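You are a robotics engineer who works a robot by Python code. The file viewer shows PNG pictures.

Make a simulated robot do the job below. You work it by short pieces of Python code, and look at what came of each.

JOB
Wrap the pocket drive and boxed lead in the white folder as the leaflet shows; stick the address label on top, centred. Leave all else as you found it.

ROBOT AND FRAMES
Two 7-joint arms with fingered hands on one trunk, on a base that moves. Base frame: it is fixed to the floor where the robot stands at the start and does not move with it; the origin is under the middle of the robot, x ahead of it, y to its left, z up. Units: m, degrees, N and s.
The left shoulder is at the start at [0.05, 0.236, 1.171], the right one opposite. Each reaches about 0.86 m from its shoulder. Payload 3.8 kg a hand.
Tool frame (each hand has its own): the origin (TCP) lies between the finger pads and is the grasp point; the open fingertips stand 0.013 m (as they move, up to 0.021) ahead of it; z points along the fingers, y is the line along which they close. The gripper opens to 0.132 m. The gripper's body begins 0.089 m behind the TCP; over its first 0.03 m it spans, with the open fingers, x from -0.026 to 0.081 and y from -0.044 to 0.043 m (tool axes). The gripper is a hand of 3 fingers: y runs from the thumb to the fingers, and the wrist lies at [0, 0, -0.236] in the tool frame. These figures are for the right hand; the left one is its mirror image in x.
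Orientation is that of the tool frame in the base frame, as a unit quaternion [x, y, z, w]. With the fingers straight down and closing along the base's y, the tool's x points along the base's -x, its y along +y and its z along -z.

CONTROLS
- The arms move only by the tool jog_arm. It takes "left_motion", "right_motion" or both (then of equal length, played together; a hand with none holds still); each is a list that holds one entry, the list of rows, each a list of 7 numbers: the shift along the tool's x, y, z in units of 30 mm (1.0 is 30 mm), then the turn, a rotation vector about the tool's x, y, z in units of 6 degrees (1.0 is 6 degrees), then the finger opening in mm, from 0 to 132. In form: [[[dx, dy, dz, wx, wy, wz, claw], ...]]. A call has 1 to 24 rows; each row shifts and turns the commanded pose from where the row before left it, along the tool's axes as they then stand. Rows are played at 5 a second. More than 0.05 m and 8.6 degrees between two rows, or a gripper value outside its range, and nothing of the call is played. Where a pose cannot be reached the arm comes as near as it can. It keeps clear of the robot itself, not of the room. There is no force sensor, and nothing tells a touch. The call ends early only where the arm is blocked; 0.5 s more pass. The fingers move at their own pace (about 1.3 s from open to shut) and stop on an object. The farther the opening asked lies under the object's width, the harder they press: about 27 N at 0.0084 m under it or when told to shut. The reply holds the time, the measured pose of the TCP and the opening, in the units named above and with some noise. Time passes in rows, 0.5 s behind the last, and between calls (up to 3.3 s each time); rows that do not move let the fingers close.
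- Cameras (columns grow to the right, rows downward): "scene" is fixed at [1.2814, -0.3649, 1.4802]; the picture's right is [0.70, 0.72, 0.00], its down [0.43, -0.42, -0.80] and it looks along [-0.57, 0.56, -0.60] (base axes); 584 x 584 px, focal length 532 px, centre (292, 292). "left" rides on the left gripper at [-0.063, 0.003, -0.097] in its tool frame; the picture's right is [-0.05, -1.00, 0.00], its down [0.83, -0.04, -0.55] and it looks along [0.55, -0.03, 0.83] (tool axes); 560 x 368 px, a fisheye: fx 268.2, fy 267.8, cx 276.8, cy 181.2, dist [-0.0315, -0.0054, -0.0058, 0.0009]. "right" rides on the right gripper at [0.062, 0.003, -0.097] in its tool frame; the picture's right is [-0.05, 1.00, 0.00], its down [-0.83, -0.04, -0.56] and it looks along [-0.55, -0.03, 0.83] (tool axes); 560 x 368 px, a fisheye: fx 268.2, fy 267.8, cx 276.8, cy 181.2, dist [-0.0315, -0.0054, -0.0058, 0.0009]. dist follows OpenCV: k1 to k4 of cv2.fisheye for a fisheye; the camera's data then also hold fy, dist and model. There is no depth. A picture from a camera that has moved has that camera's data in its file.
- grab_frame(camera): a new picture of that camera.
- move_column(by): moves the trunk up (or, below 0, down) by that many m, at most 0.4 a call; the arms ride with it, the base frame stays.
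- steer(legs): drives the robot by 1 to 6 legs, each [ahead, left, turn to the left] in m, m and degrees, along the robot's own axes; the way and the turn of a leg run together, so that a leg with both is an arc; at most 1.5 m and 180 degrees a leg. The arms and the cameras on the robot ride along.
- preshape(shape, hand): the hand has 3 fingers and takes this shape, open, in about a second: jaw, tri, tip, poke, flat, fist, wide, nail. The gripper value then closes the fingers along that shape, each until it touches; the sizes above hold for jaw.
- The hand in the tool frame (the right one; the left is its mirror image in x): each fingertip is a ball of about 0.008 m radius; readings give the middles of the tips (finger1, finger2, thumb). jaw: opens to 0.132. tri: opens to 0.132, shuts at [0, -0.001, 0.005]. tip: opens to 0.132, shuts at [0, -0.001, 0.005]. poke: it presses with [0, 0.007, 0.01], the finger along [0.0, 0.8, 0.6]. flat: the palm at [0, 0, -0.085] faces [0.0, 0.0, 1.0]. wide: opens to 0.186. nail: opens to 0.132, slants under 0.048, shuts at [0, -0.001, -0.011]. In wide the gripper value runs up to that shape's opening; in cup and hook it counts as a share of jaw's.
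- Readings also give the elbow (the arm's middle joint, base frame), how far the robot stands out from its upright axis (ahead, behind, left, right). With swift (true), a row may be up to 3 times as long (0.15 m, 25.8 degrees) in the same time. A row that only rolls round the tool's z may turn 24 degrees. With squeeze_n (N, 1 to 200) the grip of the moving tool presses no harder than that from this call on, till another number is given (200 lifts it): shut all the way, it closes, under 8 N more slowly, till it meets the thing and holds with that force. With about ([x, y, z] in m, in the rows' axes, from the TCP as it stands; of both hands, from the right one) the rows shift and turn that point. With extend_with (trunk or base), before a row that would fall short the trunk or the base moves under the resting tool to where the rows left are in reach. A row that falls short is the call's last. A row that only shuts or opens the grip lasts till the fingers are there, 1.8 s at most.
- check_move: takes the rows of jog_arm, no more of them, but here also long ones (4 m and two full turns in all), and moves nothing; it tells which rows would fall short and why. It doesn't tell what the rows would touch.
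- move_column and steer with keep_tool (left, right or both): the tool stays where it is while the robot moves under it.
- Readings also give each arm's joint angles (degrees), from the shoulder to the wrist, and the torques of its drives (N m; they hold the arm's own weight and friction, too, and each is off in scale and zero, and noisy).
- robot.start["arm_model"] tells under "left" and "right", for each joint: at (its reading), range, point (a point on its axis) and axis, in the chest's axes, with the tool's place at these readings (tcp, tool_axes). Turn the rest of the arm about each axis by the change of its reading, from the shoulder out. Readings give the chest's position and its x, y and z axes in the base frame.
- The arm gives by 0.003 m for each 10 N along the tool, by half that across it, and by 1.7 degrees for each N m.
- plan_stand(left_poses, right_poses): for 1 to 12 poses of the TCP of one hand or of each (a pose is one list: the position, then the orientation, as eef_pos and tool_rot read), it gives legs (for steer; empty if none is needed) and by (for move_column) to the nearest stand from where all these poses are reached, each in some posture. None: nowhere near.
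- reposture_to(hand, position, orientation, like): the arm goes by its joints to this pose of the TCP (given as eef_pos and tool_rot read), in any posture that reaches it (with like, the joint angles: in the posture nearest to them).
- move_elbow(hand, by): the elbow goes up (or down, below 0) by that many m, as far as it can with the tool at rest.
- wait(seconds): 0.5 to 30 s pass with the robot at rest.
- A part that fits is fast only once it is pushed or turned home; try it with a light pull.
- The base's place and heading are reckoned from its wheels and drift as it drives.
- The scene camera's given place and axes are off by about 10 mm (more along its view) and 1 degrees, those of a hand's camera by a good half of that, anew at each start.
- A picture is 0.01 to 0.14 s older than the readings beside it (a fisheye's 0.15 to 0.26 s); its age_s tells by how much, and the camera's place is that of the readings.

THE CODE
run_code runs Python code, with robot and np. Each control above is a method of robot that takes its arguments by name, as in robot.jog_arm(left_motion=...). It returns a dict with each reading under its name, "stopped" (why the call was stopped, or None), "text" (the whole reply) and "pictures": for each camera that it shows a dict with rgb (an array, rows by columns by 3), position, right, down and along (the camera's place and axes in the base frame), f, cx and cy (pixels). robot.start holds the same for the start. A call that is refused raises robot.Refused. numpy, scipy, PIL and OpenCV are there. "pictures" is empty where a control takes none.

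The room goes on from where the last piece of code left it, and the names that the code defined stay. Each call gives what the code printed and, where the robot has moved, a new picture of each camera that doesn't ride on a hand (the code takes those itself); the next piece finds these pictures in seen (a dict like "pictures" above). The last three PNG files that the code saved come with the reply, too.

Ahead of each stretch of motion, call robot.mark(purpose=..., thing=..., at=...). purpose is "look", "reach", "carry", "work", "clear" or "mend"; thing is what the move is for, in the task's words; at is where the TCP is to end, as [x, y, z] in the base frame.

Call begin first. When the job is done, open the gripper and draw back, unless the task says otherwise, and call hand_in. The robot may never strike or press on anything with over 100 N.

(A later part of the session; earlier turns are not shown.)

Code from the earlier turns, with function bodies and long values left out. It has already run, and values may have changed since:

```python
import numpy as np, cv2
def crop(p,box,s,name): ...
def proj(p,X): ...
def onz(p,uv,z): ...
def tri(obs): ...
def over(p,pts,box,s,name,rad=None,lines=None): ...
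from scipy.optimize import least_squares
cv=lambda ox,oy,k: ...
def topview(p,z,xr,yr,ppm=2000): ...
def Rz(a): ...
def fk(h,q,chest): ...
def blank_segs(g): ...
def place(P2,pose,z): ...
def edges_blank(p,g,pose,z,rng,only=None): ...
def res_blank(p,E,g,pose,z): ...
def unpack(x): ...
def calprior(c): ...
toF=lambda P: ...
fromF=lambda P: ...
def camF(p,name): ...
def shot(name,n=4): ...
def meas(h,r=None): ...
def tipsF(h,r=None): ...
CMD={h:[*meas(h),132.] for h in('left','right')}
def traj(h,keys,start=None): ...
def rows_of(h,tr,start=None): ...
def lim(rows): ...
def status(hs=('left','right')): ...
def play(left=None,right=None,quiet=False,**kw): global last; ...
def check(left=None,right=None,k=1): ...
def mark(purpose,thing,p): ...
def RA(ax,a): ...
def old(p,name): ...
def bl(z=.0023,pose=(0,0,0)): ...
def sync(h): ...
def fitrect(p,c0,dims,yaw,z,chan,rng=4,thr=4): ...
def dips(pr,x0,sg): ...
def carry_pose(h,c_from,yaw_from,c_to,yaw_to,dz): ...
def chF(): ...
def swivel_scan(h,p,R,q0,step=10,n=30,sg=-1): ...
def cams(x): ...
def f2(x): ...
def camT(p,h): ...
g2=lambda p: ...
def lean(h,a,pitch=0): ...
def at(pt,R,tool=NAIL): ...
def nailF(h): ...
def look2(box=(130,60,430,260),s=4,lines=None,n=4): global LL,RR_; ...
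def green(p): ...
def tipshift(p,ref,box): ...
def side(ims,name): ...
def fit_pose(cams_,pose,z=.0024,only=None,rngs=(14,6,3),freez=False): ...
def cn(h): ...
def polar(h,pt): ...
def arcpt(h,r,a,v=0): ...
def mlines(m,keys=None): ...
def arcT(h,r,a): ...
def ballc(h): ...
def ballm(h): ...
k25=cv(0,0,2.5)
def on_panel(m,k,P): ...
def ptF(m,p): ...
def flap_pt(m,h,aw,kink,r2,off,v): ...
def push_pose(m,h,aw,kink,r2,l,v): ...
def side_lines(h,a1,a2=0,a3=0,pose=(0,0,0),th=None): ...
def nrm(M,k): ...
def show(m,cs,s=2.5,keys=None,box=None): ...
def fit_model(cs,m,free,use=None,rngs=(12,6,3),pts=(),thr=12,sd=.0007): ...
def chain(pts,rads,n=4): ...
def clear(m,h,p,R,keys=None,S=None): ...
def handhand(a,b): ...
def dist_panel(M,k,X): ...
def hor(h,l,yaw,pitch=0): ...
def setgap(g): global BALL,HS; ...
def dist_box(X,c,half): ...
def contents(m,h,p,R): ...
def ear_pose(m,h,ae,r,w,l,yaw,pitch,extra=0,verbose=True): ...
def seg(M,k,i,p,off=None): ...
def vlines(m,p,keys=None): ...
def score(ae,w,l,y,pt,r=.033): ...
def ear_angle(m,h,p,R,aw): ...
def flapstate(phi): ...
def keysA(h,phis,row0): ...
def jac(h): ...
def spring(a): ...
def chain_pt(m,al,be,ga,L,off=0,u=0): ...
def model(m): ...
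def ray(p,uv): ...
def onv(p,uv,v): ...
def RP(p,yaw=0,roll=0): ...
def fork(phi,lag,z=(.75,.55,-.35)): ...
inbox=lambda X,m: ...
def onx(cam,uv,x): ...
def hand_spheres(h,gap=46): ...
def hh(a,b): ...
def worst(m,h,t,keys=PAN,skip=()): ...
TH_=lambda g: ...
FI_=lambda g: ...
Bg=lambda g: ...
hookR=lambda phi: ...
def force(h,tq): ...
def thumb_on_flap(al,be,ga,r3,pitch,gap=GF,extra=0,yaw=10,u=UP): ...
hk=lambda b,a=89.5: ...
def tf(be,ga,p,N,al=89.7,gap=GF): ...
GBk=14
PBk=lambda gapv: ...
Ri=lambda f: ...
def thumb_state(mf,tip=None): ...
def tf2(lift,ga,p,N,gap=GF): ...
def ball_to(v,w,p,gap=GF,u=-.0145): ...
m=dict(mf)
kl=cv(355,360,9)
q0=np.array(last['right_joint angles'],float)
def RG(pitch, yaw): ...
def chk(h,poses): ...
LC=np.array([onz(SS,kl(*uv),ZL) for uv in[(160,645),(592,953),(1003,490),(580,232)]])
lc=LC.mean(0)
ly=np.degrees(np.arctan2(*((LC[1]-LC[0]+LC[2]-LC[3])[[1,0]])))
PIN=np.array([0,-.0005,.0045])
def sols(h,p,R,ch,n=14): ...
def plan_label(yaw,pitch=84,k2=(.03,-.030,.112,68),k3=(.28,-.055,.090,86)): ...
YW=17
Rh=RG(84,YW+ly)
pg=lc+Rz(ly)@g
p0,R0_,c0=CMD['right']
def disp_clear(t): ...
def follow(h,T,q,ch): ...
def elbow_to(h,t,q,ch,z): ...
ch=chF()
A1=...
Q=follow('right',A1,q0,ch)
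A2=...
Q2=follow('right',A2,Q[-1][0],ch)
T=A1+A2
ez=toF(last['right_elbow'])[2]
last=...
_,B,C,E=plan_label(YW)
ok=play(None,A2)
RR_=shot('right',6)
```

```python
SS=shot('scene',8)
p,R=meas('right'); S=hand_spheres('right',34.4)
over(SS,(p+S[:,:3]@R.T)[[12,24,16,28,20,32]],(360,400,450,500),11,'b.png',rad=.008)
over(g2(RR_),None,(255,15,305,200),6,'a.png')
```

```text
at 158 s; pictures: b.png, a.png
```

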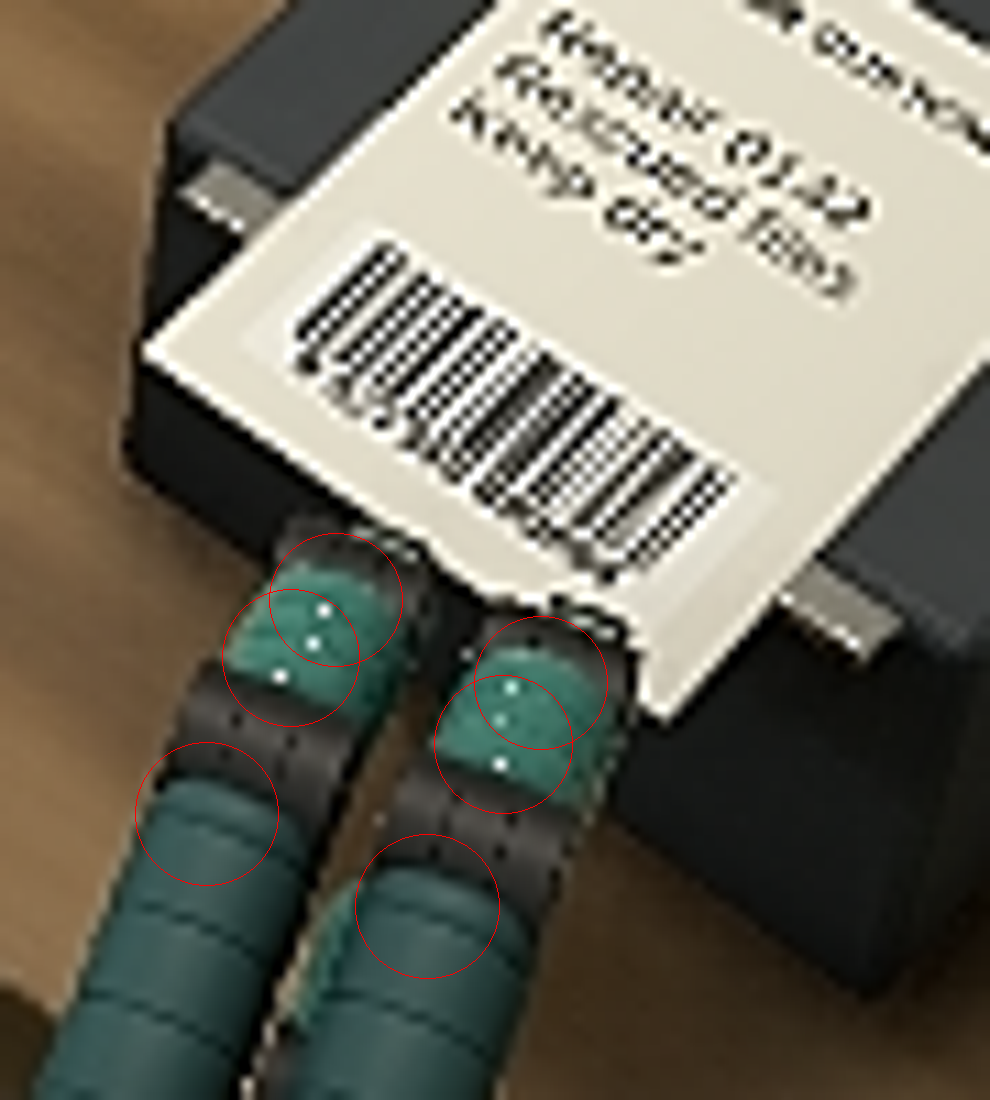

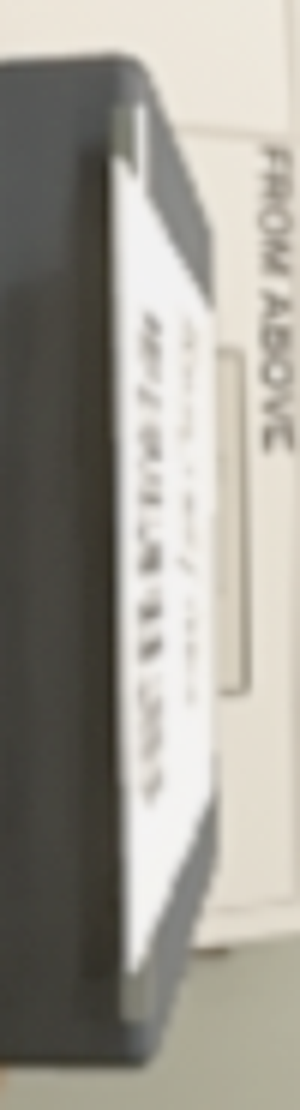

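```python
ka=cv(255,15,6)
uvs=[ka(113,148),ka(127,988),ka(214,795),ka(211,312)]
for dims in((.0776,.115),(.076,.113),(.075,.110)):
    def cor(x): return np.array([[-1,-1,0],[1,-1,0],[1,1,0],[-1,1,0]])*[dims[0]/2,dims[1]/2,0]@Rz(x[3]).T+x[:3]
    so=least_squares(lambda x:(proj(RR_,cor(x))-np.array(uvs)).ravel(),np.r_[lc,ly],x_scale=[.001]*3+[.3]); print(dims,np.round(so.x[:3]*1000,1),round(so.x[3],1),np.round(so.fun,1),np.round(cor(so.x)[:2]*1000,1).tolist())
print('foot',[np.round(onz(RR_,k25(*uv),-.0025)*1000,1).tolist() for uv in[(448,92),(447,230),(455,380)]])
print('desk edge',[np.round(onz(RR_,k25(*uv),-.0025)*1000,1).tolist() for uv in[(290,20),(279,200),(300,450)]])
print('scene desk edge',[np.round(onz(SS,np.array(uv,float),-.0025)*1000,1).tolist() for uv in[(356,486),(400,522),(440,552)]])
for i in range(4): X,e=tri([(RR_,uvs[i]),(SS,kl(*[(160,645),(592,953),(1003,490),(580,232)][i]))]); print(np.round(X*1000,1),e)
ks=cv(360,400,11); Sx=p+S[:,:3]@R.T
for i,uv in((16,(350,565)),(28,(552,652)),(20,(258,745)),(32,(478,833))):
    print(i,np.round((onz(SS,ks(*uv),Sx[i,2])-Sx[i])*1000,1))
```

```text
(0.0776, 0.115) [557.8 -39.7  73.2] -4.8 [ 0.6 -0.1 -0.7  0.2 -0.1 -0.6  0.3  0.5] [[514.3, -93.7, 73.2], [591.6, -100.3, 73.2]]
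(0.076, 0.113) [557.4 -43.6  73.6] -4.8 [ 0.6 -0.1 -0.8  0.2 -0.1 -0.7  0.3  0.5] [[514.8, -96.7, 73.6], [590.5, -103.1, 73.6]]
(0.075, 0.11) [557.1 -46.8  73.9] -4.8 [ 0.7 -0.1 -0.7  0.2 -0.2 -0.4  0.2  0.3] [[515.1, -98.5, 73.9], [589.8, -104.8, 73.9]]
foot [[497.7, -55.2, -2.5], [540.8, -58.5, -2.5], [586.1, -61.9, -2.5]]
desk edge [[488.6, -130.6, -2.5], [528.4, -133.3, -2.5], [579.7, -137.0, -2.5]]
scene desk edge [[520.7, -131.5, -2.5], [595.5, -138.3, -2.5], [654.9, -140.7, -2.5]]
[513.7 -90.6  72.5] [array([ 0. , -0.2]), array([0.1, 0. ])]
[591.7 -98.   73.7] [array([ 0.6, -1.1]), array([0.3, 0.5])]
[600.9  16.2  73.9] [array([ 0.7, -1.4]), array([0.7, 0.9])]
[522.6  23.4  73.1] [array([ 0.2, -0.8]), array([0.5, 0.4])]
16 [-1.4 14.5 -0. ]
28 [-1.8 13.6  0. ]
20 [-0.3 10.4  0. ]
32 [-0.4 10.8  0. ]
at 158 s; pictures: none, as the robot has not moved
```

```python
pts=np.r_[tipsF('right'),[RR_['position']],Sx[[16,28,20,32]],[p+R@np.array([0,0,-.089]),p+R@np.array([0,0,-.138])]]
over(SS,pts,(280,420,450,584),7,'a.png',rad=.005)
over(g2(RR_),np.r_[tipsF('right'),Sx[[4,8,16,20]]],(0,0,560,368),2.5,'b.png',rad=.008)
print(np.round((RR_['position']-p)@R*1000,1))
```

```text
[ 58.3   3.3 -96.5]
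at 158 s; pictures: a.png, b.png
```

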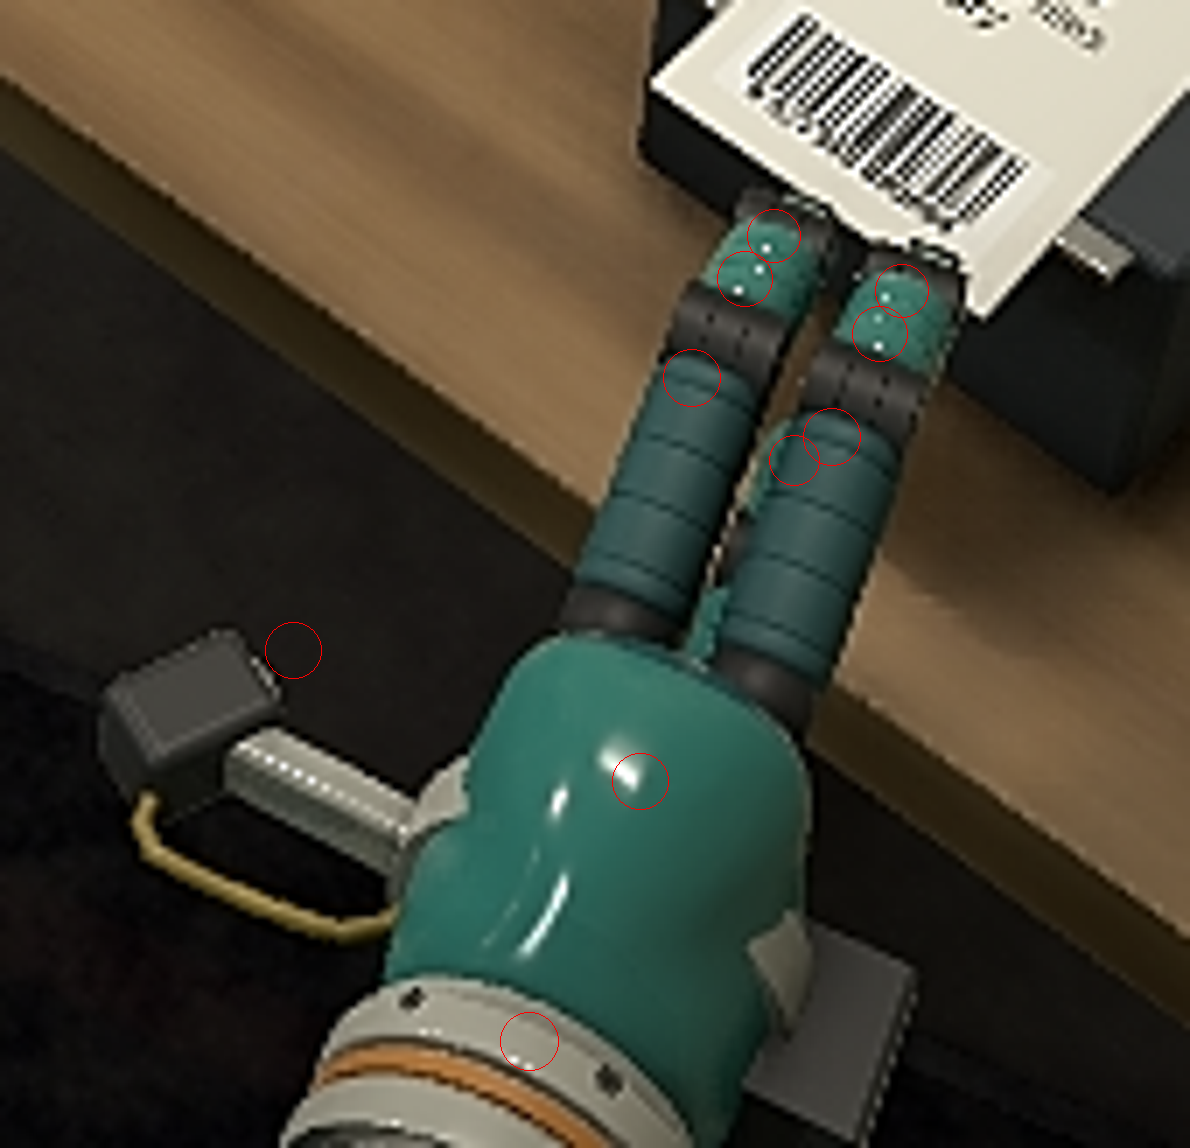

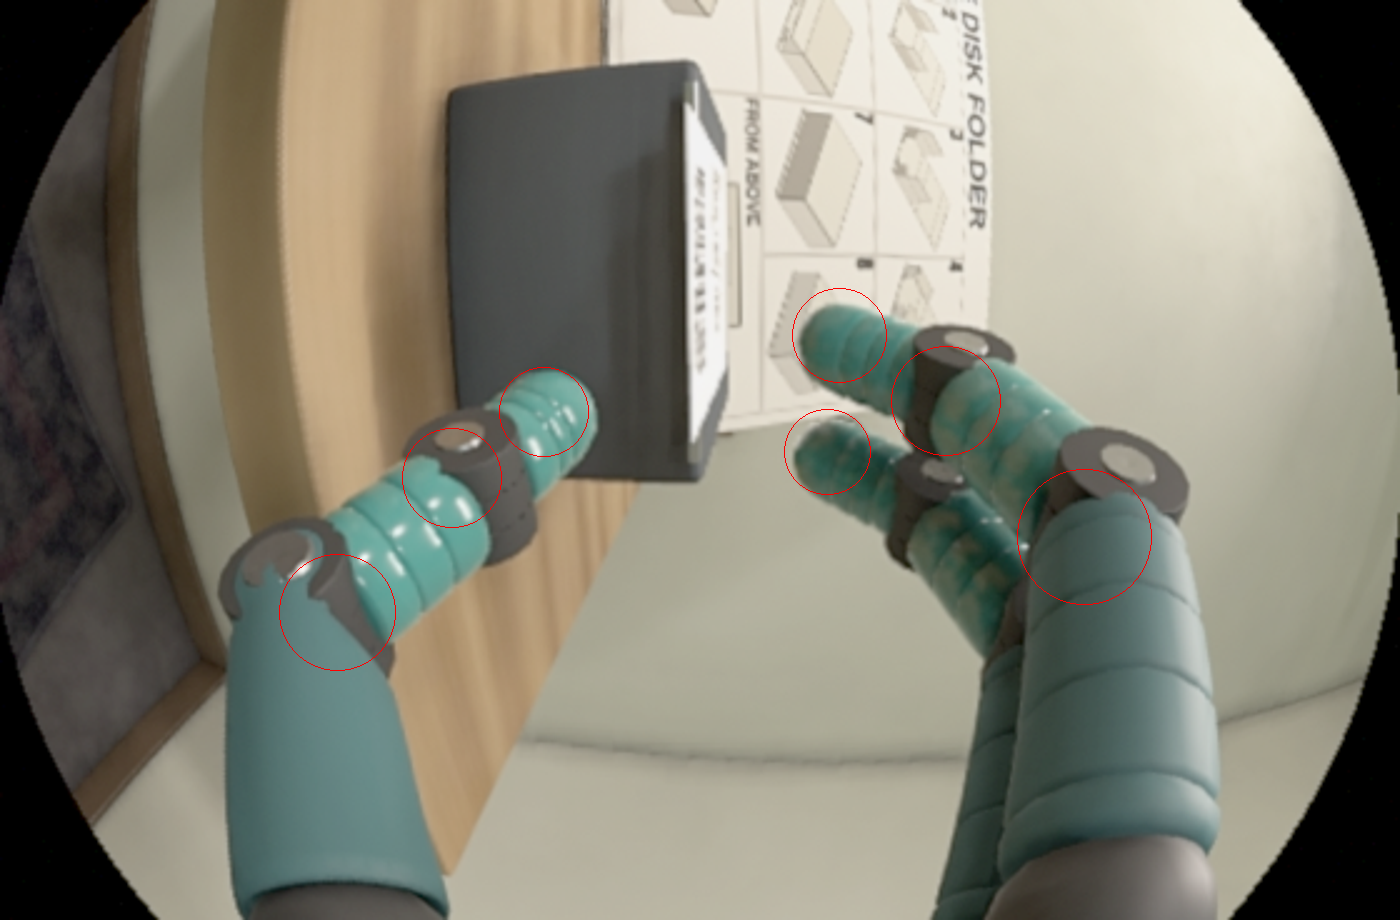

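```python
lc=np.array([.5575,-.0393,.0732]); ly=-4.9; g=np.array([.008,-.048,0.]); pg=lc+Rz(ly)@g; Rh=RG(86,YW+ly)
B=traj('right',[(7,at(pg,Rh,PIN),Rh,18)])
mark('reach','address label',B[-1][0])
ok=play(None,B)
RR_=shot('right',5); SS=shot('scene',5)
LCn=np.array([[-1,-1,0],[1,-1,0],[1,1,0],[-1,1,0]])*[.0388,.0575,0]@Rz(ly).T+lc
over(g2(RR_),None,(140,30,420,280),4,'a.png',lines=[np.r_[LCn,LCn[:1]]]); over(SS,tipsF('right'),(355,370,485,500),8,'b.png',rad=.008)
```

```text
["right joints allow a turn about the tool's z of: [160.0, -270.0]"]
t 159.5 chest [   8. -447.  357.]
right TCP [562.7 -92.   74.2] err [0.4 0.1 0.2] [-0.1 -0.1 -0. ] gap 0.0191 q [-19.4, 38.4, 31.2, 95.3, -39.2, 39.4, 84.6] elb [ 457. -571.  144.]
    tips [[549.7, -89.4, 88.5], [573.0, -84.3, 89.0], [562.1, -90.1, 58.8]] tq [-1.44, 11.32, 3.82, 5.51, 0.55, 0.2, -0.06]
at 159 s; pictures: scene, a.png, b.png
```

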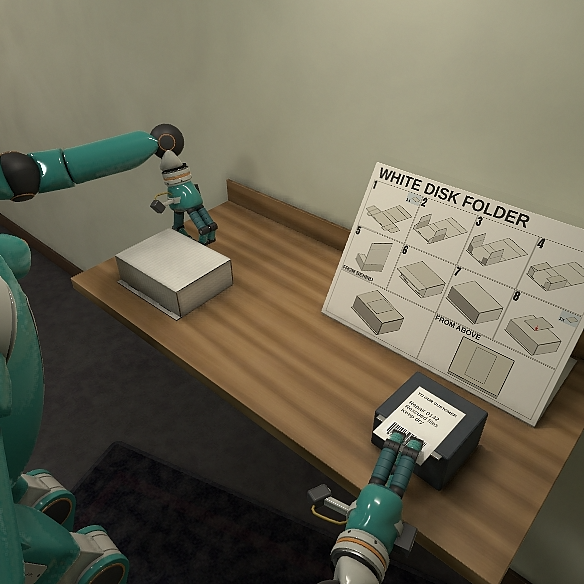

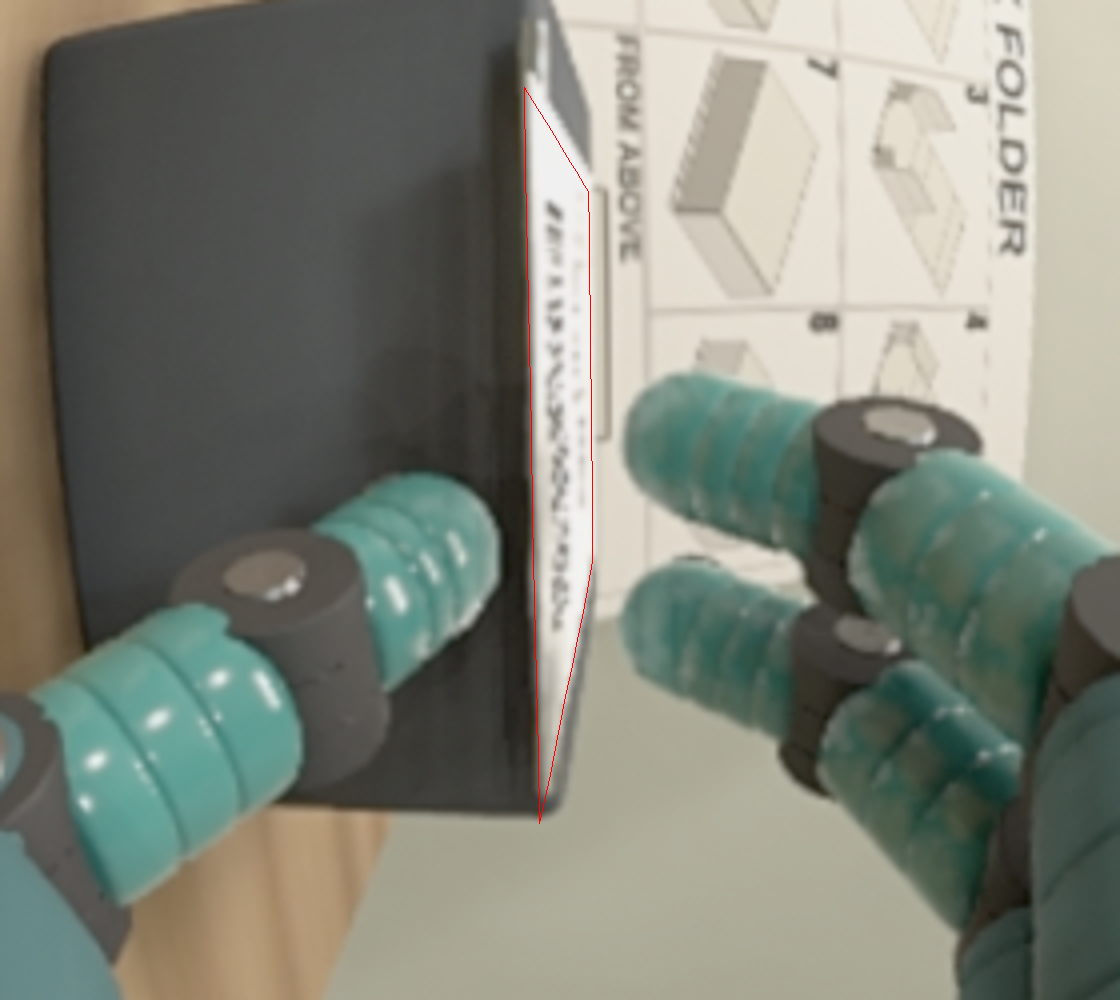

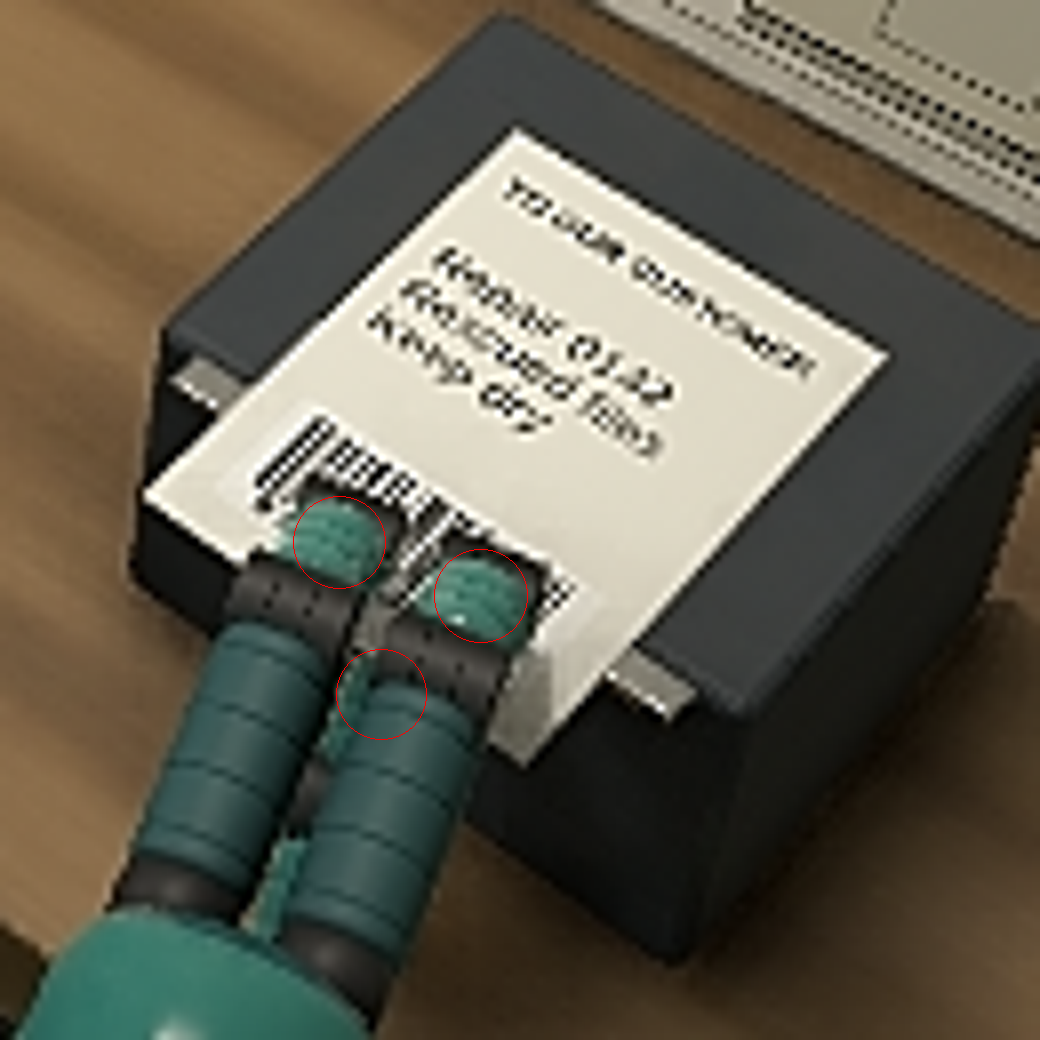

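```python
p1=CMD['right'][0]+Rz(ly)@np.array([0,.0025,0.])
mark('reach','address label',p1)
T=[(CMD['right'][0]*.5+p1*.5,Rh,14),(p1,Rh,10),(p1,Rh,0),(p1,Rh,0),(p1,Rh,0)]
ok=play(None,T,squeeze_n=8)
Rg=shot('right',3)
T=traj('right',[(7,p1+[0,-.004,.026],RG(85,YW+ly),0)])
mark('carry','address label',T[-1][0])
ok=play(None,T)
RR_=shot('right',5); SS=shot('scene',5)
over(g2(Rg),None,(140,30,420,280),3,'c.png'); over(g2(RR_),None,(140,0,420,280),4,'a.png'); over(SS,None,(355,350,495,500),8,'b.png')
```

```text
["right joints allow a turn about the tool's z of: [160.0, -270.0]"]
t 161.3 chest [   8. -447.  357.]
right TCP [563.  -88.7  74.3] err [0.5 0.9 0.3] [-0.  -0.2 -0. ] gap 0.0001 q [-19.0, 38.6, 31.0, 95.1, -39.3, 39.2, 84.7] elb [ 458. -573.  145.]
    tips [[550.1, -86.6, 79.4], [573.6, -81.7, 79.5], [562.2, -85.8, 65.9]] tq [-1.38, 10.39, 3.88, 4.99, 0.51, 0.22, -0.12]
["right joints allow a turn about the tool's z of: [160.0, -280.0]"]
t 163.0 chest [   8. -447.  357.]
right TCP [563.3 -93.5  98.8] err [ 0.8  0.2 -1.2] [0.1 0.2 0.1] gap 0.0001 q [-22.4, 41.4, 32.3, 99.2, -38.5, 36.6, 88.3] elb [ 466. -585.  167.]
    tips [[549.6, -90.9, 103.4], [574.7, -85.9, 102.9], [562.5, -90.7, 90.3]] tq [-1.58, 11.05, 4.08, 4.89, 0.52, 0.09, -0.1]
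at 163 s; pictures: scene, c.png, a.png, b.png
```

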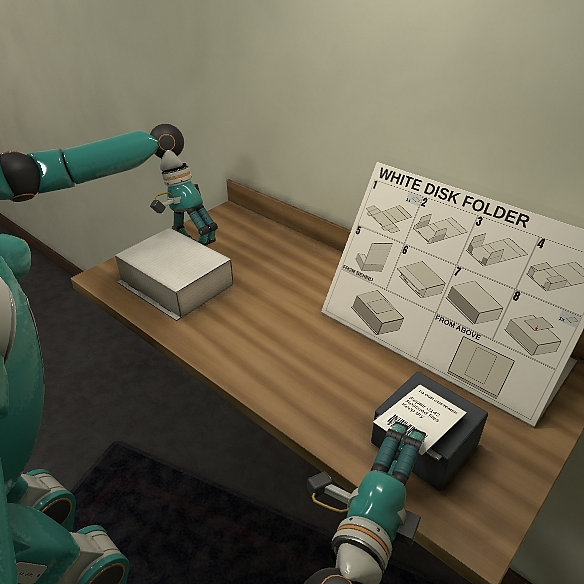

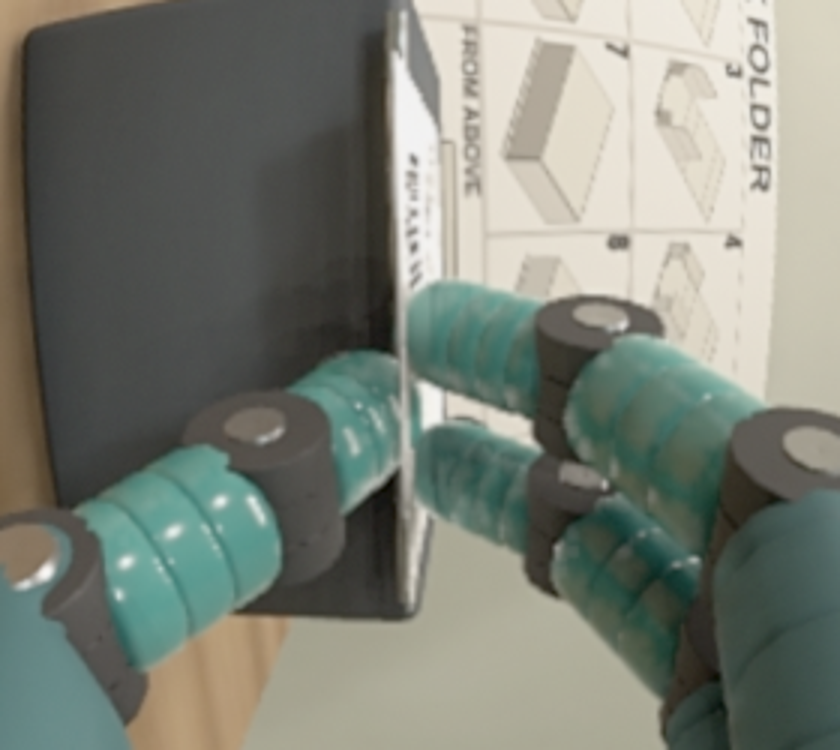

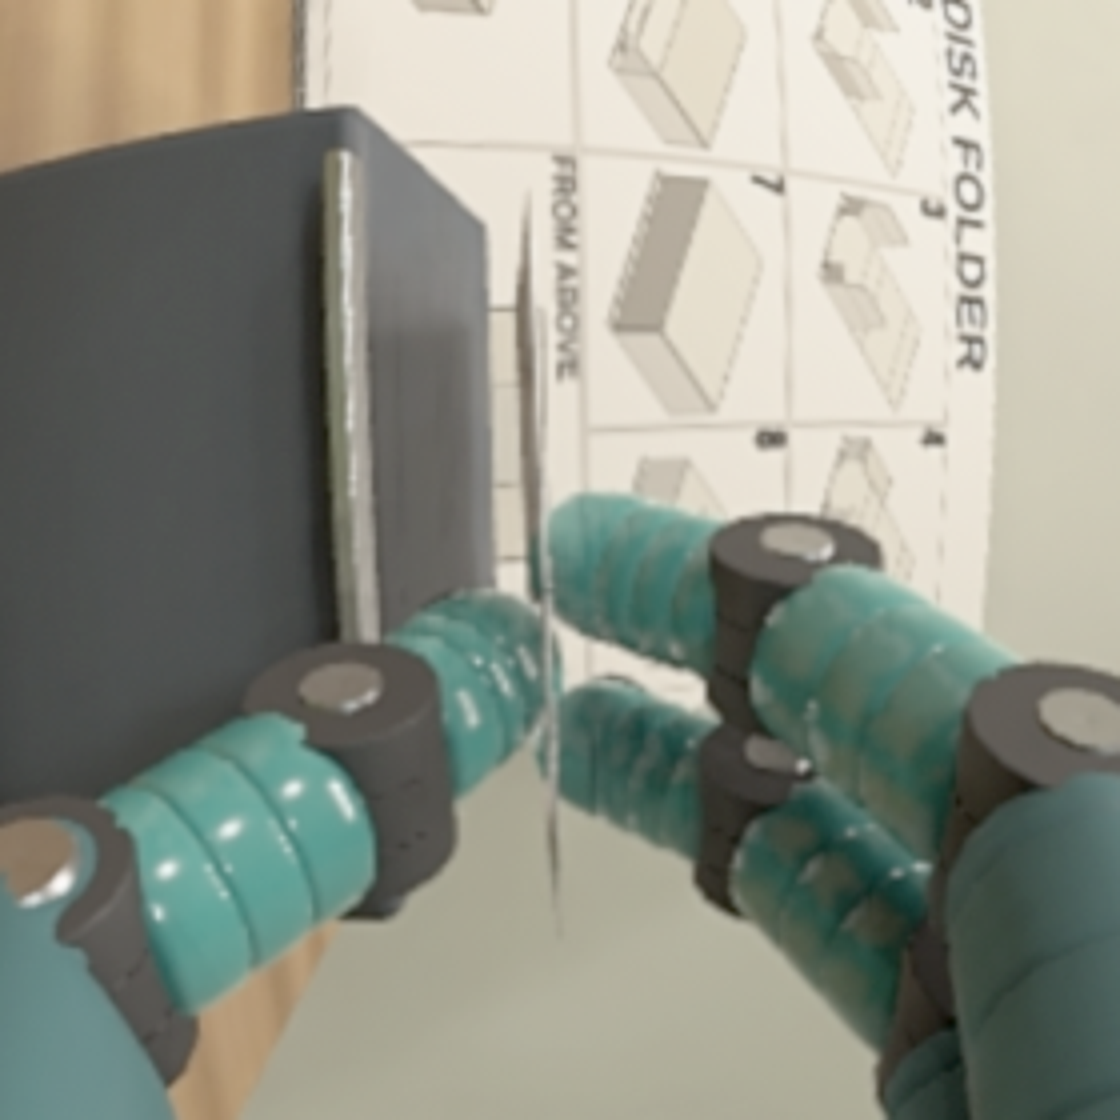

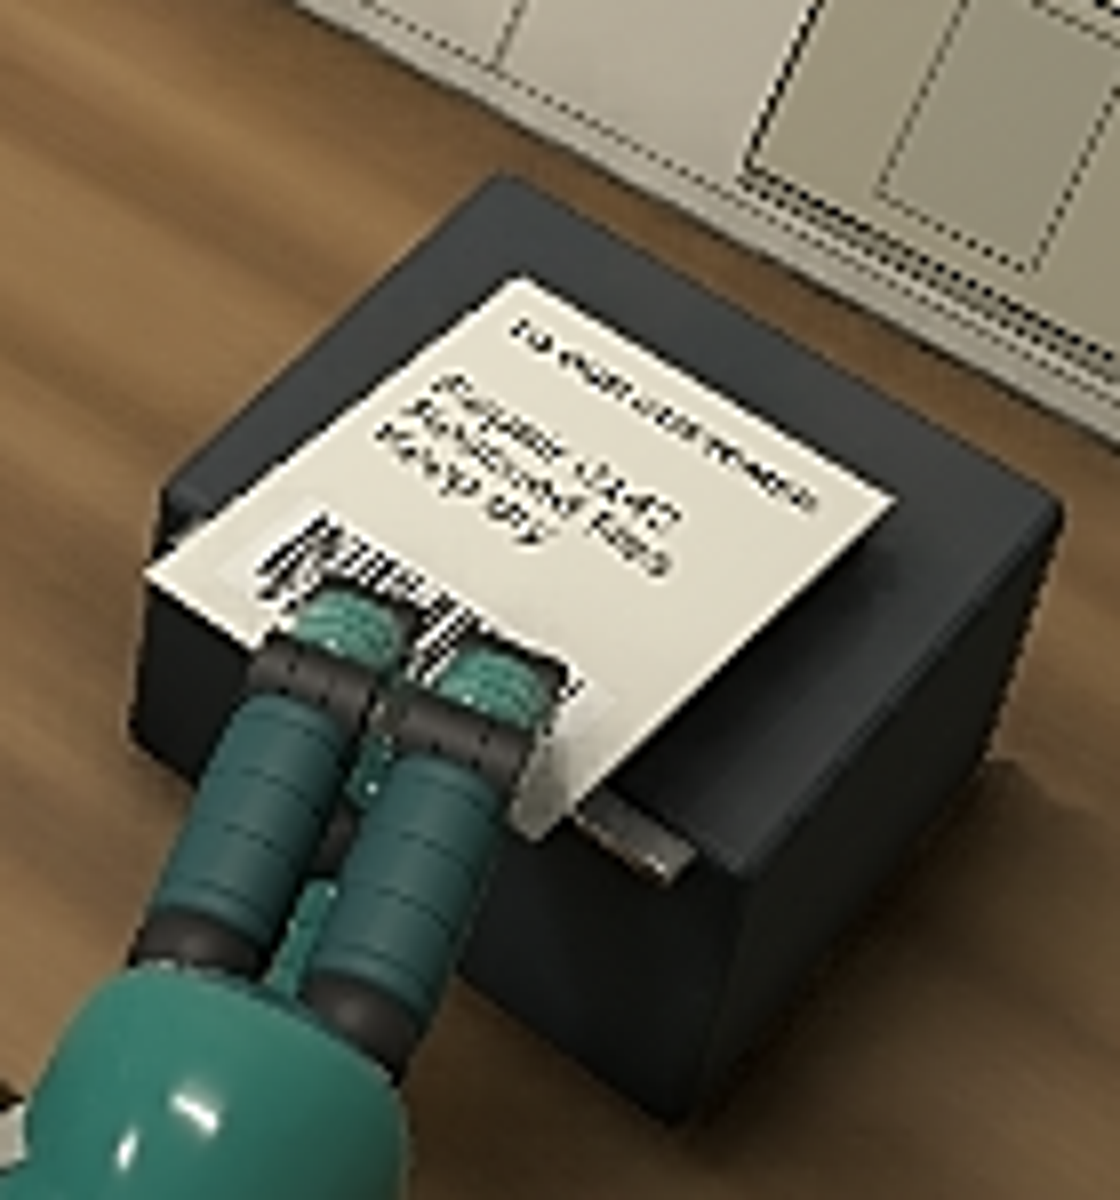

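```python
k8=cv(355,350,8); k4=cv(140,0,4)
over(g2(RR_),None,(255,35,295,245),6,'a.png')
p,R=CMD['right'][:2]
sc4=[(145,572),(535,843),(897,497),(520,277)]; hc4=[(530,186),(560,938),(533,560),(517,300)]
LT_=[]
for a,b in zip(sc4,hc4):
    X,e=tri([(SS,k8(*a)),(RR_,k4(*b))]); LT_.append((X-p)@R); print(np.round(X*1000,1),e,np.round((X-p)@R*1000,1))
LT_=np.array(LT_); print(np.round(np.linalg.norm(LT_-np.roll(LT_,-1,0),axis=1)*1000,1))
```

```text
[513.6 -94.6  98.7] [array([-0.4, -0.3]), array([-0.4,  1.4])] [48.  -0.5  9.4]
[ 591.  -102.2  100.8] [array([0.1, 0.2]), array([ 0.3, -0.5])] [-26.   -0.4 -14.4]
[588.8  24.   78.8] [array([-4.9, -6.7]), array([-5.2, 11.5])] [-50.4 -11.6 111. ]
[523.3  18.1  82.4] [array([-0.6, -0.5]), array([-0.4,  1.2])] [ 14.9  -7.3 118.6]
[ 77.8 128.2  65.9 114.4]
at 163 s; pictures: a.png
```

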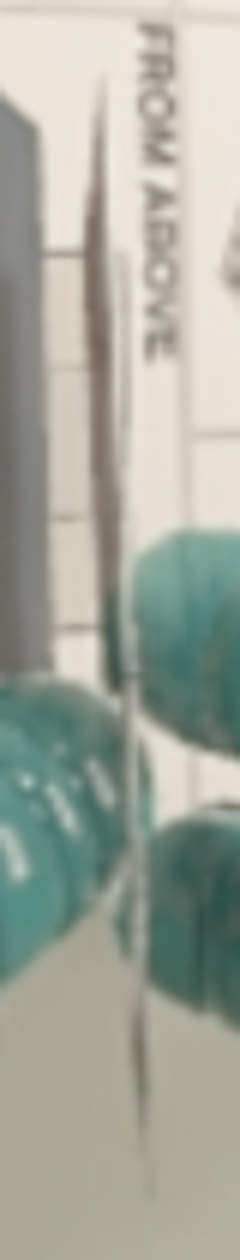

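```python
FL,FR,BL=LT_[0],LT_[1],LT_[3]
eu=FR-FL; eu[1]=0; eu/=np.linalg.norm(eu); ev=BL-FL; ev[1]=0; print(np.degrees(np.arccos(eu@ev/np.linalg.norm(ev)))); ev-=eu*(ev@eu); ev/=np.linalg.norm(ev); ew=np.cross(eu,ev); print(ew)
RLt=np.stack([eu,ev,ew],1); FM=(FL+FR)/2; LLEN=.1146; ZT_=.0622
def place(delta,h,du=0,dv=0,dyaw=0):
    """front-edge middle h over the lid, label leaving the pinch tilted down by delta"""
    Rb=Rz(m['yaw']+dyaw)@RA('x',-delta)@RLt.T
    run=np.sqrt(LLEN**2-h**2)-.0003
    return at(ptF(m,[du,.0001+LLEN/2-run+dv,ZT_+h]),Rb,FM),Rb,0
for d,hh_ in((12,.028),(14,.028),(16,.027),(18,.026)):
    t=place(d,hh_); print(d,hh_,worst(m,'right',t,['lid','flap']),'far edge over lid',round(1000*((t[0]+t[1]@BL)[2]-ZT_),1))
hov=place(13,.028); hov=(hov[0]+[0,0,.017],hov[1],0)
p0,R0_,_=CMD['right']
C=traj('right',[(4,p0+[-.045,.004,.008],None,0),(12,np.array([.270,-.030,.112]),RG(82,YW+1),0),(22,)+hov])
RH_=hor('left',16,0,-4); NL=np.array([0,-.0135,-.0005])
hold=lambda z,du=0,dv=0:(at(ptF(m,[.008+du,.048+dv,ZT_+z]),RH_,NL),RH_,GBk)
pl=CMD['left'][0]
TL=traj('left',[(6,None,None,None),(13,pl+[.012,.002,.066],None,None),(22,)+hold(.042)])
print([worst(m,'left',t,['lid','back'])[0] for t in TL]); print([worst(m,'right',t,['lid','flap','Rw'])[0] for t in C],lim(rows_of('right',C)))
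print(hh(TL[-1],C[-1]),hh(hold(0),place(15,.027)))
C2=C+[place(15,.027),(place(15,.027)[0]+[.005,-.025,.006],place(15,.027)[1],10)]
print(robot.check_move(left_motion=[rows_of('left',TL+[TL[-1]]*2)],right_motion=[rows_of('right',C2)])['text'])
```

```text
90.91369965584151
[0. 1. 0.]
12 0.028 (-6.5, 'lid', 5) far edge over lid -2.5
14 0.028 (-5.6, 'lid', 5) far edge over lid -6.3
16 0.027 (-5.3, 'lid', 5) far edge over lid -11.1
18 0.026 (-5.0, 'lid', 4) far edge over lid -15.8
[9.1, 9.1, 9.1, 9.1, 9.1, 9.1, 9.2, 9.6, 10.4, 13.2, 21.5, 29.2, 33.6, 35.3, 35.4, 35.2, 35.7, 37.6, 40.0, 41.9, 43.1, 43.5]
[56.3, 58.8, 61.2, 62.8, 63.7, 64.7, 65.6, 66.6, 67.4, 68.2, 68.8, 69.2, 69.4, 69.4, 69.3, 69.1, 35.0, 12.4, 11.2, 10.8, 10.6, 10.4] (np.float64(39.0), np.float64(1.2))
(61.7, (12, 24)) (44.9, (45, 16))
every row is in reach
left fingertips at the last pose, as now bent (base frame): [[0.49, 0.133, 0.925], [0.488, 0.156, 0.923], [0.459, 0.14, 0.917]]
right fingertips at the last pose, as now bent (base frame): [[0.474, 0.022, 0.902], [0.496, 0.032, 0.9], [0.486, 0.022, 0.889]]
at 163 s; pictures: scene
```

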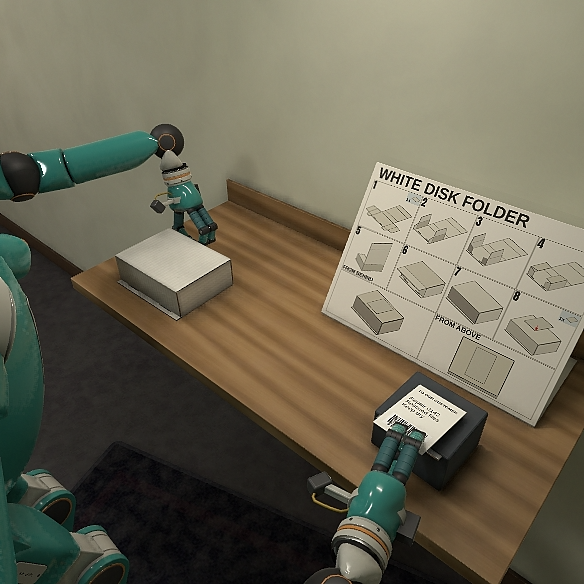

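```python
import inspect
status()
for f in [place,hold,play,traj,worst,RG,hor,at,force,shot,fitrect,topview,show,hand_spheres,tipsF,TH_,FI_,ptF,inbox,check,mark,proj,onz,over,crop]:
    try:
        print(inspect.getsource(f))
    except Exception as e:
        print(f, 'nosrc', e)
print(m)
print(len(C),len(TL))
```

```text
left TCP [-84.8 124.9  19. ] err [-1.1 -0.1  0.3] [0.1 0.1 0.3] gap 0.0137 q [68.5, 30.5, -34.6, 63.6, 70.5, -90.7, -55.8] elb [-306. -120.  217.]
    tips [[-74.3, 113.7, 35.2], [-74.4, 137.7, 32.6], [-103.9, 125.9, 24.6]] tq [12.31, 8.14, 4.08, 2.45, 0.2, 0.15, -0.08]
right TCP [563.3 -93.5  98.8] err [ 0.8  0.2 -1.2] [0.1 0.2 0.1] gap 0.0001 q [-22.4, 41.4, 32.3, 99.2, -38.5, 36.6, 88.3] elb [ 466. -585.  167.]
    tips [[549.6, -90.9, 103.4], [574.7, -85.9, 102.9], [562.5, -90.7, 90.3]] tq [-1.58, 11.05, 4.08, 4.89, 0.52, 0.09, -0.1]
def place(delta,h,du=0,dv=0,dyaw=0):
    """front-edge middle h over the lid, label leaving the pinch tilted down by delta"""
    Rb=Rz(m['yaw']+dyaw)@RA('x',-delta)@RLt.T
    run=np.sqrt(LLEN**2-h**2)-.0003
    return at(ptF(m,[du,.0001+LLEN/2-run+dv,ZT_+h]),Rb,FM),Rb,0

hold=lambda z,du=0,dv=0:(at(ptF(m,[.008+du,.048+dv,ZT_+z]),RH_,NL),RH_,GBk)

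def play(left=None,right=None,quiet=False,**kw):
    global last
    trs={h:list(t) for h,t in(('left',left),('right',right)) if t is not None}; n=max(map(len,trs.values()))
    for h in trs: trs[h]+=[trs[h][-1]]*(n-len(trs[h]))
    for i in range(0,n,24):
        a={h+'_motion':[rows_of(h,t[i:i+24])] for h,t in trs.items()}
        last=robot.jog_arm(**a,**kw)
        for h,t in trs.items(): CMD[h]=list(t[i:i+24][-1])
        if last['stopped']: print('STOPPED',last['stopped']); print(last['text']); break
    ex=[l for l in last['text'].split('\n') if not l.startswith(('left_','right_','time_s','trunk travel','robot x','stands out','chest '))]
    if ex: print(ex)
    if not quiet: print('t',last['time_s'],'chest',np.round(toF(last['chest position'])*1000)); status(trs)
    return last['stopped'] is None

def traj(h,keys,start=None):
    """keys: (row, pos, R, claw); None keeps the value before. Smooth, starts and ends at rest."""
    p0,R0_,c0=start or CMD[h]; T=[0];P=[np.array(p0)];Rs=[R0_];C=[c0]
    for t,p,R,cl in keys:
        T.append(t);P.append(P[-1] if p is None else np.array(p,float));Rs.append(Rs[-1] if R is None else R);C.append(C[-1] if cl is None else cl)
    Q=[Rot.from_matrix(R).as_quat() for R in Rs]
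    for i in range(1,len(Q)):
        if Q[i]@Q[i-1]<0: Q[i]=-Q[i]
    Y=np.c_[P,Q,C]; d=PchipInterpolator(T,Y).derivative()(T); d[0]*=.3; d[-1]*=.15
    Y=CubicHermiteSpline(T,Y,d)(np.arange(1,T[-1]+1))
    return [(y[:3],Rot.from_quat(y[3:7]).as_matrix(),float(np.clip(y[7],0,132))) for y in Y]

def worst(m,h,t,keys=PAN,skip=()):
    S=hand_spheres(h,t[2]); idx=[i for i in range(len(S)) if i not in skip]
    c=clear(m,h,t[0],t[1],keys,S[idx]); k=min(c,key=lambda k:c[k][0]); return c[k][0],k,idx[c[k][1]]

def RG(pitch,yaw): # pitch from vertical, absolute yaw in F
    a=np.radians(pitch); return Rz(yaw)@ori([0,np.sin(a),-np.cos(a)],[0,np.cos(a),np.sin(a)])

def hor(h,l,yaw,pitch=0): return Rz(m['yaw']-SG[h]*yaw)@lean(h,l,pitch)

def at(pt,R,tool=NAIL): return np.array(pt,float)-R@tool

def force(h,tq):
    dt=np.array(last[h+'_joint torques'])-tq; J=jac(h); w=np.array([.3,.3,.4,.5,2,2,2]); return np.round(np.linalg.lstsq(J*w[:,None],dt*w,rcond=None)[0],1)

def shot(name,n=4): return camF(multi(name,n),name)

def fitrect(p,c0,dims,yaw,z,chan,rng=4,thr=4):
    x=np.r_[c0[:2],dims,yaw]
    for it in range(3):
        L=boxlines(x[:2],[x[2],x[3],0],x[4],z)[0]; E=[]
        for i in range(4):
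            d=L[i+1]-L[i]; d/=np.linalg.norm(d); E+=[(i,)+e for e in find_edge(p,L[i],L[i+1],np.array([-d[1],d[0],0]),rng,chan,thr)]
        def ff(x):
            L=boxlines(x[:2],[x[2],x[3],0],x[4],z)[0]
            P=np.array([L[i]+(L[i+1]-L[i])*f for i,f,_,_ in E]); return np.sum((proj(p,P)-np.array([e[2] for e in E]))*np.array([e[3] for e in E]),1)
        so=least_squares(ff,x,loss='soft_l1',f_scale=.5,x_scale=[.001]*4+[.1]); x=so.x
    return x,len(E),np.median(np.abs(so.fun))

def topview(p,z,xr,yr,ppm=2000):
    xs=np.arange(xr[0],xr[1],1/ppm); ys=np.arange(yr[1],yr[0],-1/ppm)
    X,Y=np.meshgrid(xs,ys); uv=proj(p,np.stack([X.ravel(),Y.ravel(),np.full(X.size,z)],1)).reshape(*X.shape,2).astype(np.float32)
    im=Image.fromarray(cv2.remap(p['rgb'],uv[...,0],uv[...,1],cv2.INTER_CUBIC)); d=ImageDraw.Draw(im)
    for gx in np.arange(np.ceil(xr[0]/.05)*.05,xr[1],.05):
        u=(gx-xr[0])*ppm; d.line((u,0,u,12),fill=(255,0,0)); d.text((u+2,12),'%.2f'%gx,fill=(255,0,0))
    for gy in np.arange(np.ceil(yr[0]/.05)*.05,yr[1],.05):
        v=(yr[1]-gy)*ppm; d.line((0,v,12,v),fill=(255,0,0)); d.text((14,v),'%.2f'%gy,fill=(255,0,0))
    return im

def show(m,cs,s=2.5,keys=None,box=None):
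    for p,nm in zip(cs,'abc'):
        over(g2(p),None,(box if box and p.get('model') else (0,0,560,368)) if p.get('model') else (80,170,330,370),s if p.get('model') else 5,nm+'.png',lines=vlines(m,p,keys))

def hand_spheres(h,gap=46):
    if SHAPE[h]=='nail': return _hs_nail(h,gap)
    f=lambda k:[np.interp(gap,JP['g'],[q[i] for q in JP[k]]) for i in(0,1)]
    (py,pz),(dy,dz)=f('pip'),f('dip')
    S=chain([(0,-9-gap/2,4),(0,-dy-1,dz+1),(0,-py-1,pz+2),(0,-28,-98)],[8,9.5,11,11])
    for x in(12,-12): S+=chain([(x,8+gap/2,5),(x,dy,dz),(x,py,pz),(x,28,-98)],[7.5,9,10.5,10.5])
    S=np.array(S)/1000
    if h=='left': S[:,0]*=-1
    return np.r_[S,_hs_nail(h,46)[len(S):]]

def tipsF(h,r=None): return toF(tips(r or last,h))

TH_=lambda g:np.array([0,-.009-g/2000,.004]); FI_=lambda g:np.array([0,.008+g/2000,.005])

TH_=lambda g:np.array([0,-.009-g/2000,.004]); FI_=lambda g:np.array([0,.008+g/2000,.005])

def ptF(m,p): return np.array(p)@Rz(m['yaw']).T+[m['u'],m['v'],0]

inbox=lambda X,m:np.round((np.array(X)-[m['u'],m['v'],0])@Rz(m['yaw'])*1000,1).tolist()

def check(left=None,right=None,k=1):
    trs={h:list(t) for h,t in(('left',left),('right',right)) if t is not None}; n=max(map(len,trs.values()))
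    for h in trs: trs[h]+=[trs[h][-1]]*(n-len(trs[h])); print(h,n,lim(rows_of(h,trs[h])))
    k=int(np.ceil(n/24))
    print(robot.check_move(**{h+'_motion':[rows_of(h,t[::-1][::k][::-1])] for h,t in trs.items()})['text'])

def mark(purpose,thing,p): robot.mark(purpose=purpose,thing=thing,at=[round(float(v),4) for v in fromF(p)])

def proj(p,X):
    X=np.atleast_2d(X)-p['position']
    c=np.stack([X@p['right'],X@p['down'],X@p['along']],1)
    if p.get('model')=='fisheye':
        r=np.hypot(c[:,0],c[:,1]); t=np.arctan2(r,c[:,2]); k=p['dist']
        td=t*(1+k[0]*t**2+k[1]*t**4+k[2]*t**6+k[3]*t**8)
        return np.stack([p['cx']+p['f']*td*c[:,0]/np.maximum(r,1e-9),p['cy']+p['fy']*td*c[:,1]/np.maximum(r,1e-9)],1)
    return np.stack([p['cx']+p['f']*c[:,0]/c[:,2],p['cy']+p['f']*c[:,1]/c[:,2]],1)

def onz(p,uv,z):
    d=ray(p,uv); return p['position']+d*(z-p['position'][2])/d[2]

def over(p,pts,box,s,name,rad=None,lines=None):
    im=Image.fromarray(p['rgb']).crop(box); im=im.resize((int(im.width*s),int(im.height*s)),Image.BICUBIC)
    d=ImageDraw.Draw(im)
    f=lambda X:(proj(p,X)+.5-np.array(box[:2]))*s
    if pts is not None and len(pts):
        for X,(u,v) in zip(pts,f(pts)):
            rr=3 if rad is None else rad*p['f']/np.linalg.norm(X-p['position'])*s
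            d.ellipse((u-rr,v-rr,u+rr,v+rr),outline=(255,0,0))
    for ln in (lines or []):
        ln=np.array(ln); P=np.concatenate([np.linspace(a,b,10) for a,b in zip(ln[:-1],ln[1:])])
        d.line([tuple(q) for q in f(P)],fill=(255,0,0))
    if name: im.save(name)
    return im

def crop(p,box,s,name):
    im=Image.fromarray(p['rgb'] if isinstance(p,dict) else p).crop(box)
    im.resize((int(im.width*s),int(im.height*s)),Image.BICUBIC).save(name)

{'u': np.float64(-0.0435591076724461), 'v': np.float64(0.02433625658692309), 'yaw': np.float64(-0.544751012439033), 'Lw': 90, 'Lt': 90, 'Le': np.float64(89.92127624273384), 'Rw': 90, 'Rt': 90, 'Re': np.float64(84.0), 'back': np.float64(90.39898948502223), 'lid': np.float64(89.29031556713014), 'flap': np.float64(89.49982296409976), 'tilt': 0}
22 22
at 163 s; pictures: none, as the robot has not moved
```

```python
for d,h in [(13,.028),(13,.034),(15,.035),(17,.036),(19,.036),(17,.033),(20,.033),(23,.033),(25,.03)]:
    t=place(d,h); print(d,h,inbox(t[0],m),np.round(worst(m,'right',t,['lid','flap'])[0]*1000,1),np.round(worst(m,'right',(t[0]+[0,0,.005],t[1],10),['lid','flap'])[0]*1000,1))
print(inbox(C[-1][0],m),inbox(TL[-1][0],m), inbox(hov[0],m))
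print(FM,BL,LLEN,NL,GBk, RLt, RH_)
s=shot('scene'); crop(s,(0,0,584,584),1.7,'a.png')
print(C[-1][1])
```

```text
13 0.028 [9.7, -47.8, 89.4] -6100.0 -4100.0
13 0.034 [9.7, -46.1, 95.4] -400.0 1200.0
15 0.035 [9.7, -45.8, 96.2] 1300.0 3000.0
17 0.036 [9.7, -45.5, 97.0] 3000.0 4800.0
19 0.036 [9.7, -45.5, 96.8] 3800.0 5800.0
17 0.033 [9.7, -46.4, 94.0] 200.0 2100.0
20 0.033 [9.7, -46.5, 93.7] 1500.0 3700.0
23 0.033 [9.7, -46.6, 93.4] 2900.0 4600.0
25 0.03 [9.7, -47.5, 90.2] 800.0 2200.0
[9.7, -47.8, 106.4] [21.1, 48.2, 107.4] [9.7, -47.8, 106.4]
[ 0.011  -0.0005 -0.0025] [ 0.0149 -0.0073  0.1186] 0.1146 [ 0.     -0.0135 -0.0005] 14 [[-0.9523 -0.3052  0.    ]
 [ 0.      0.      1.    ]
 [-0.3052  0.9523  0.    ]] [[ 0.0095  0.9614  0.275 ]
 [ 0.9975  0.0101 -0.0697]
 [-0.0698  0.275  -0.9589]]
[[-0.9551  0.0021 -0.2964]
 [-0.2883  0.2249  0.9307]
 [ 0.0687  0.9744 -0.2142]]
at 163 s; pictures: a.png
```

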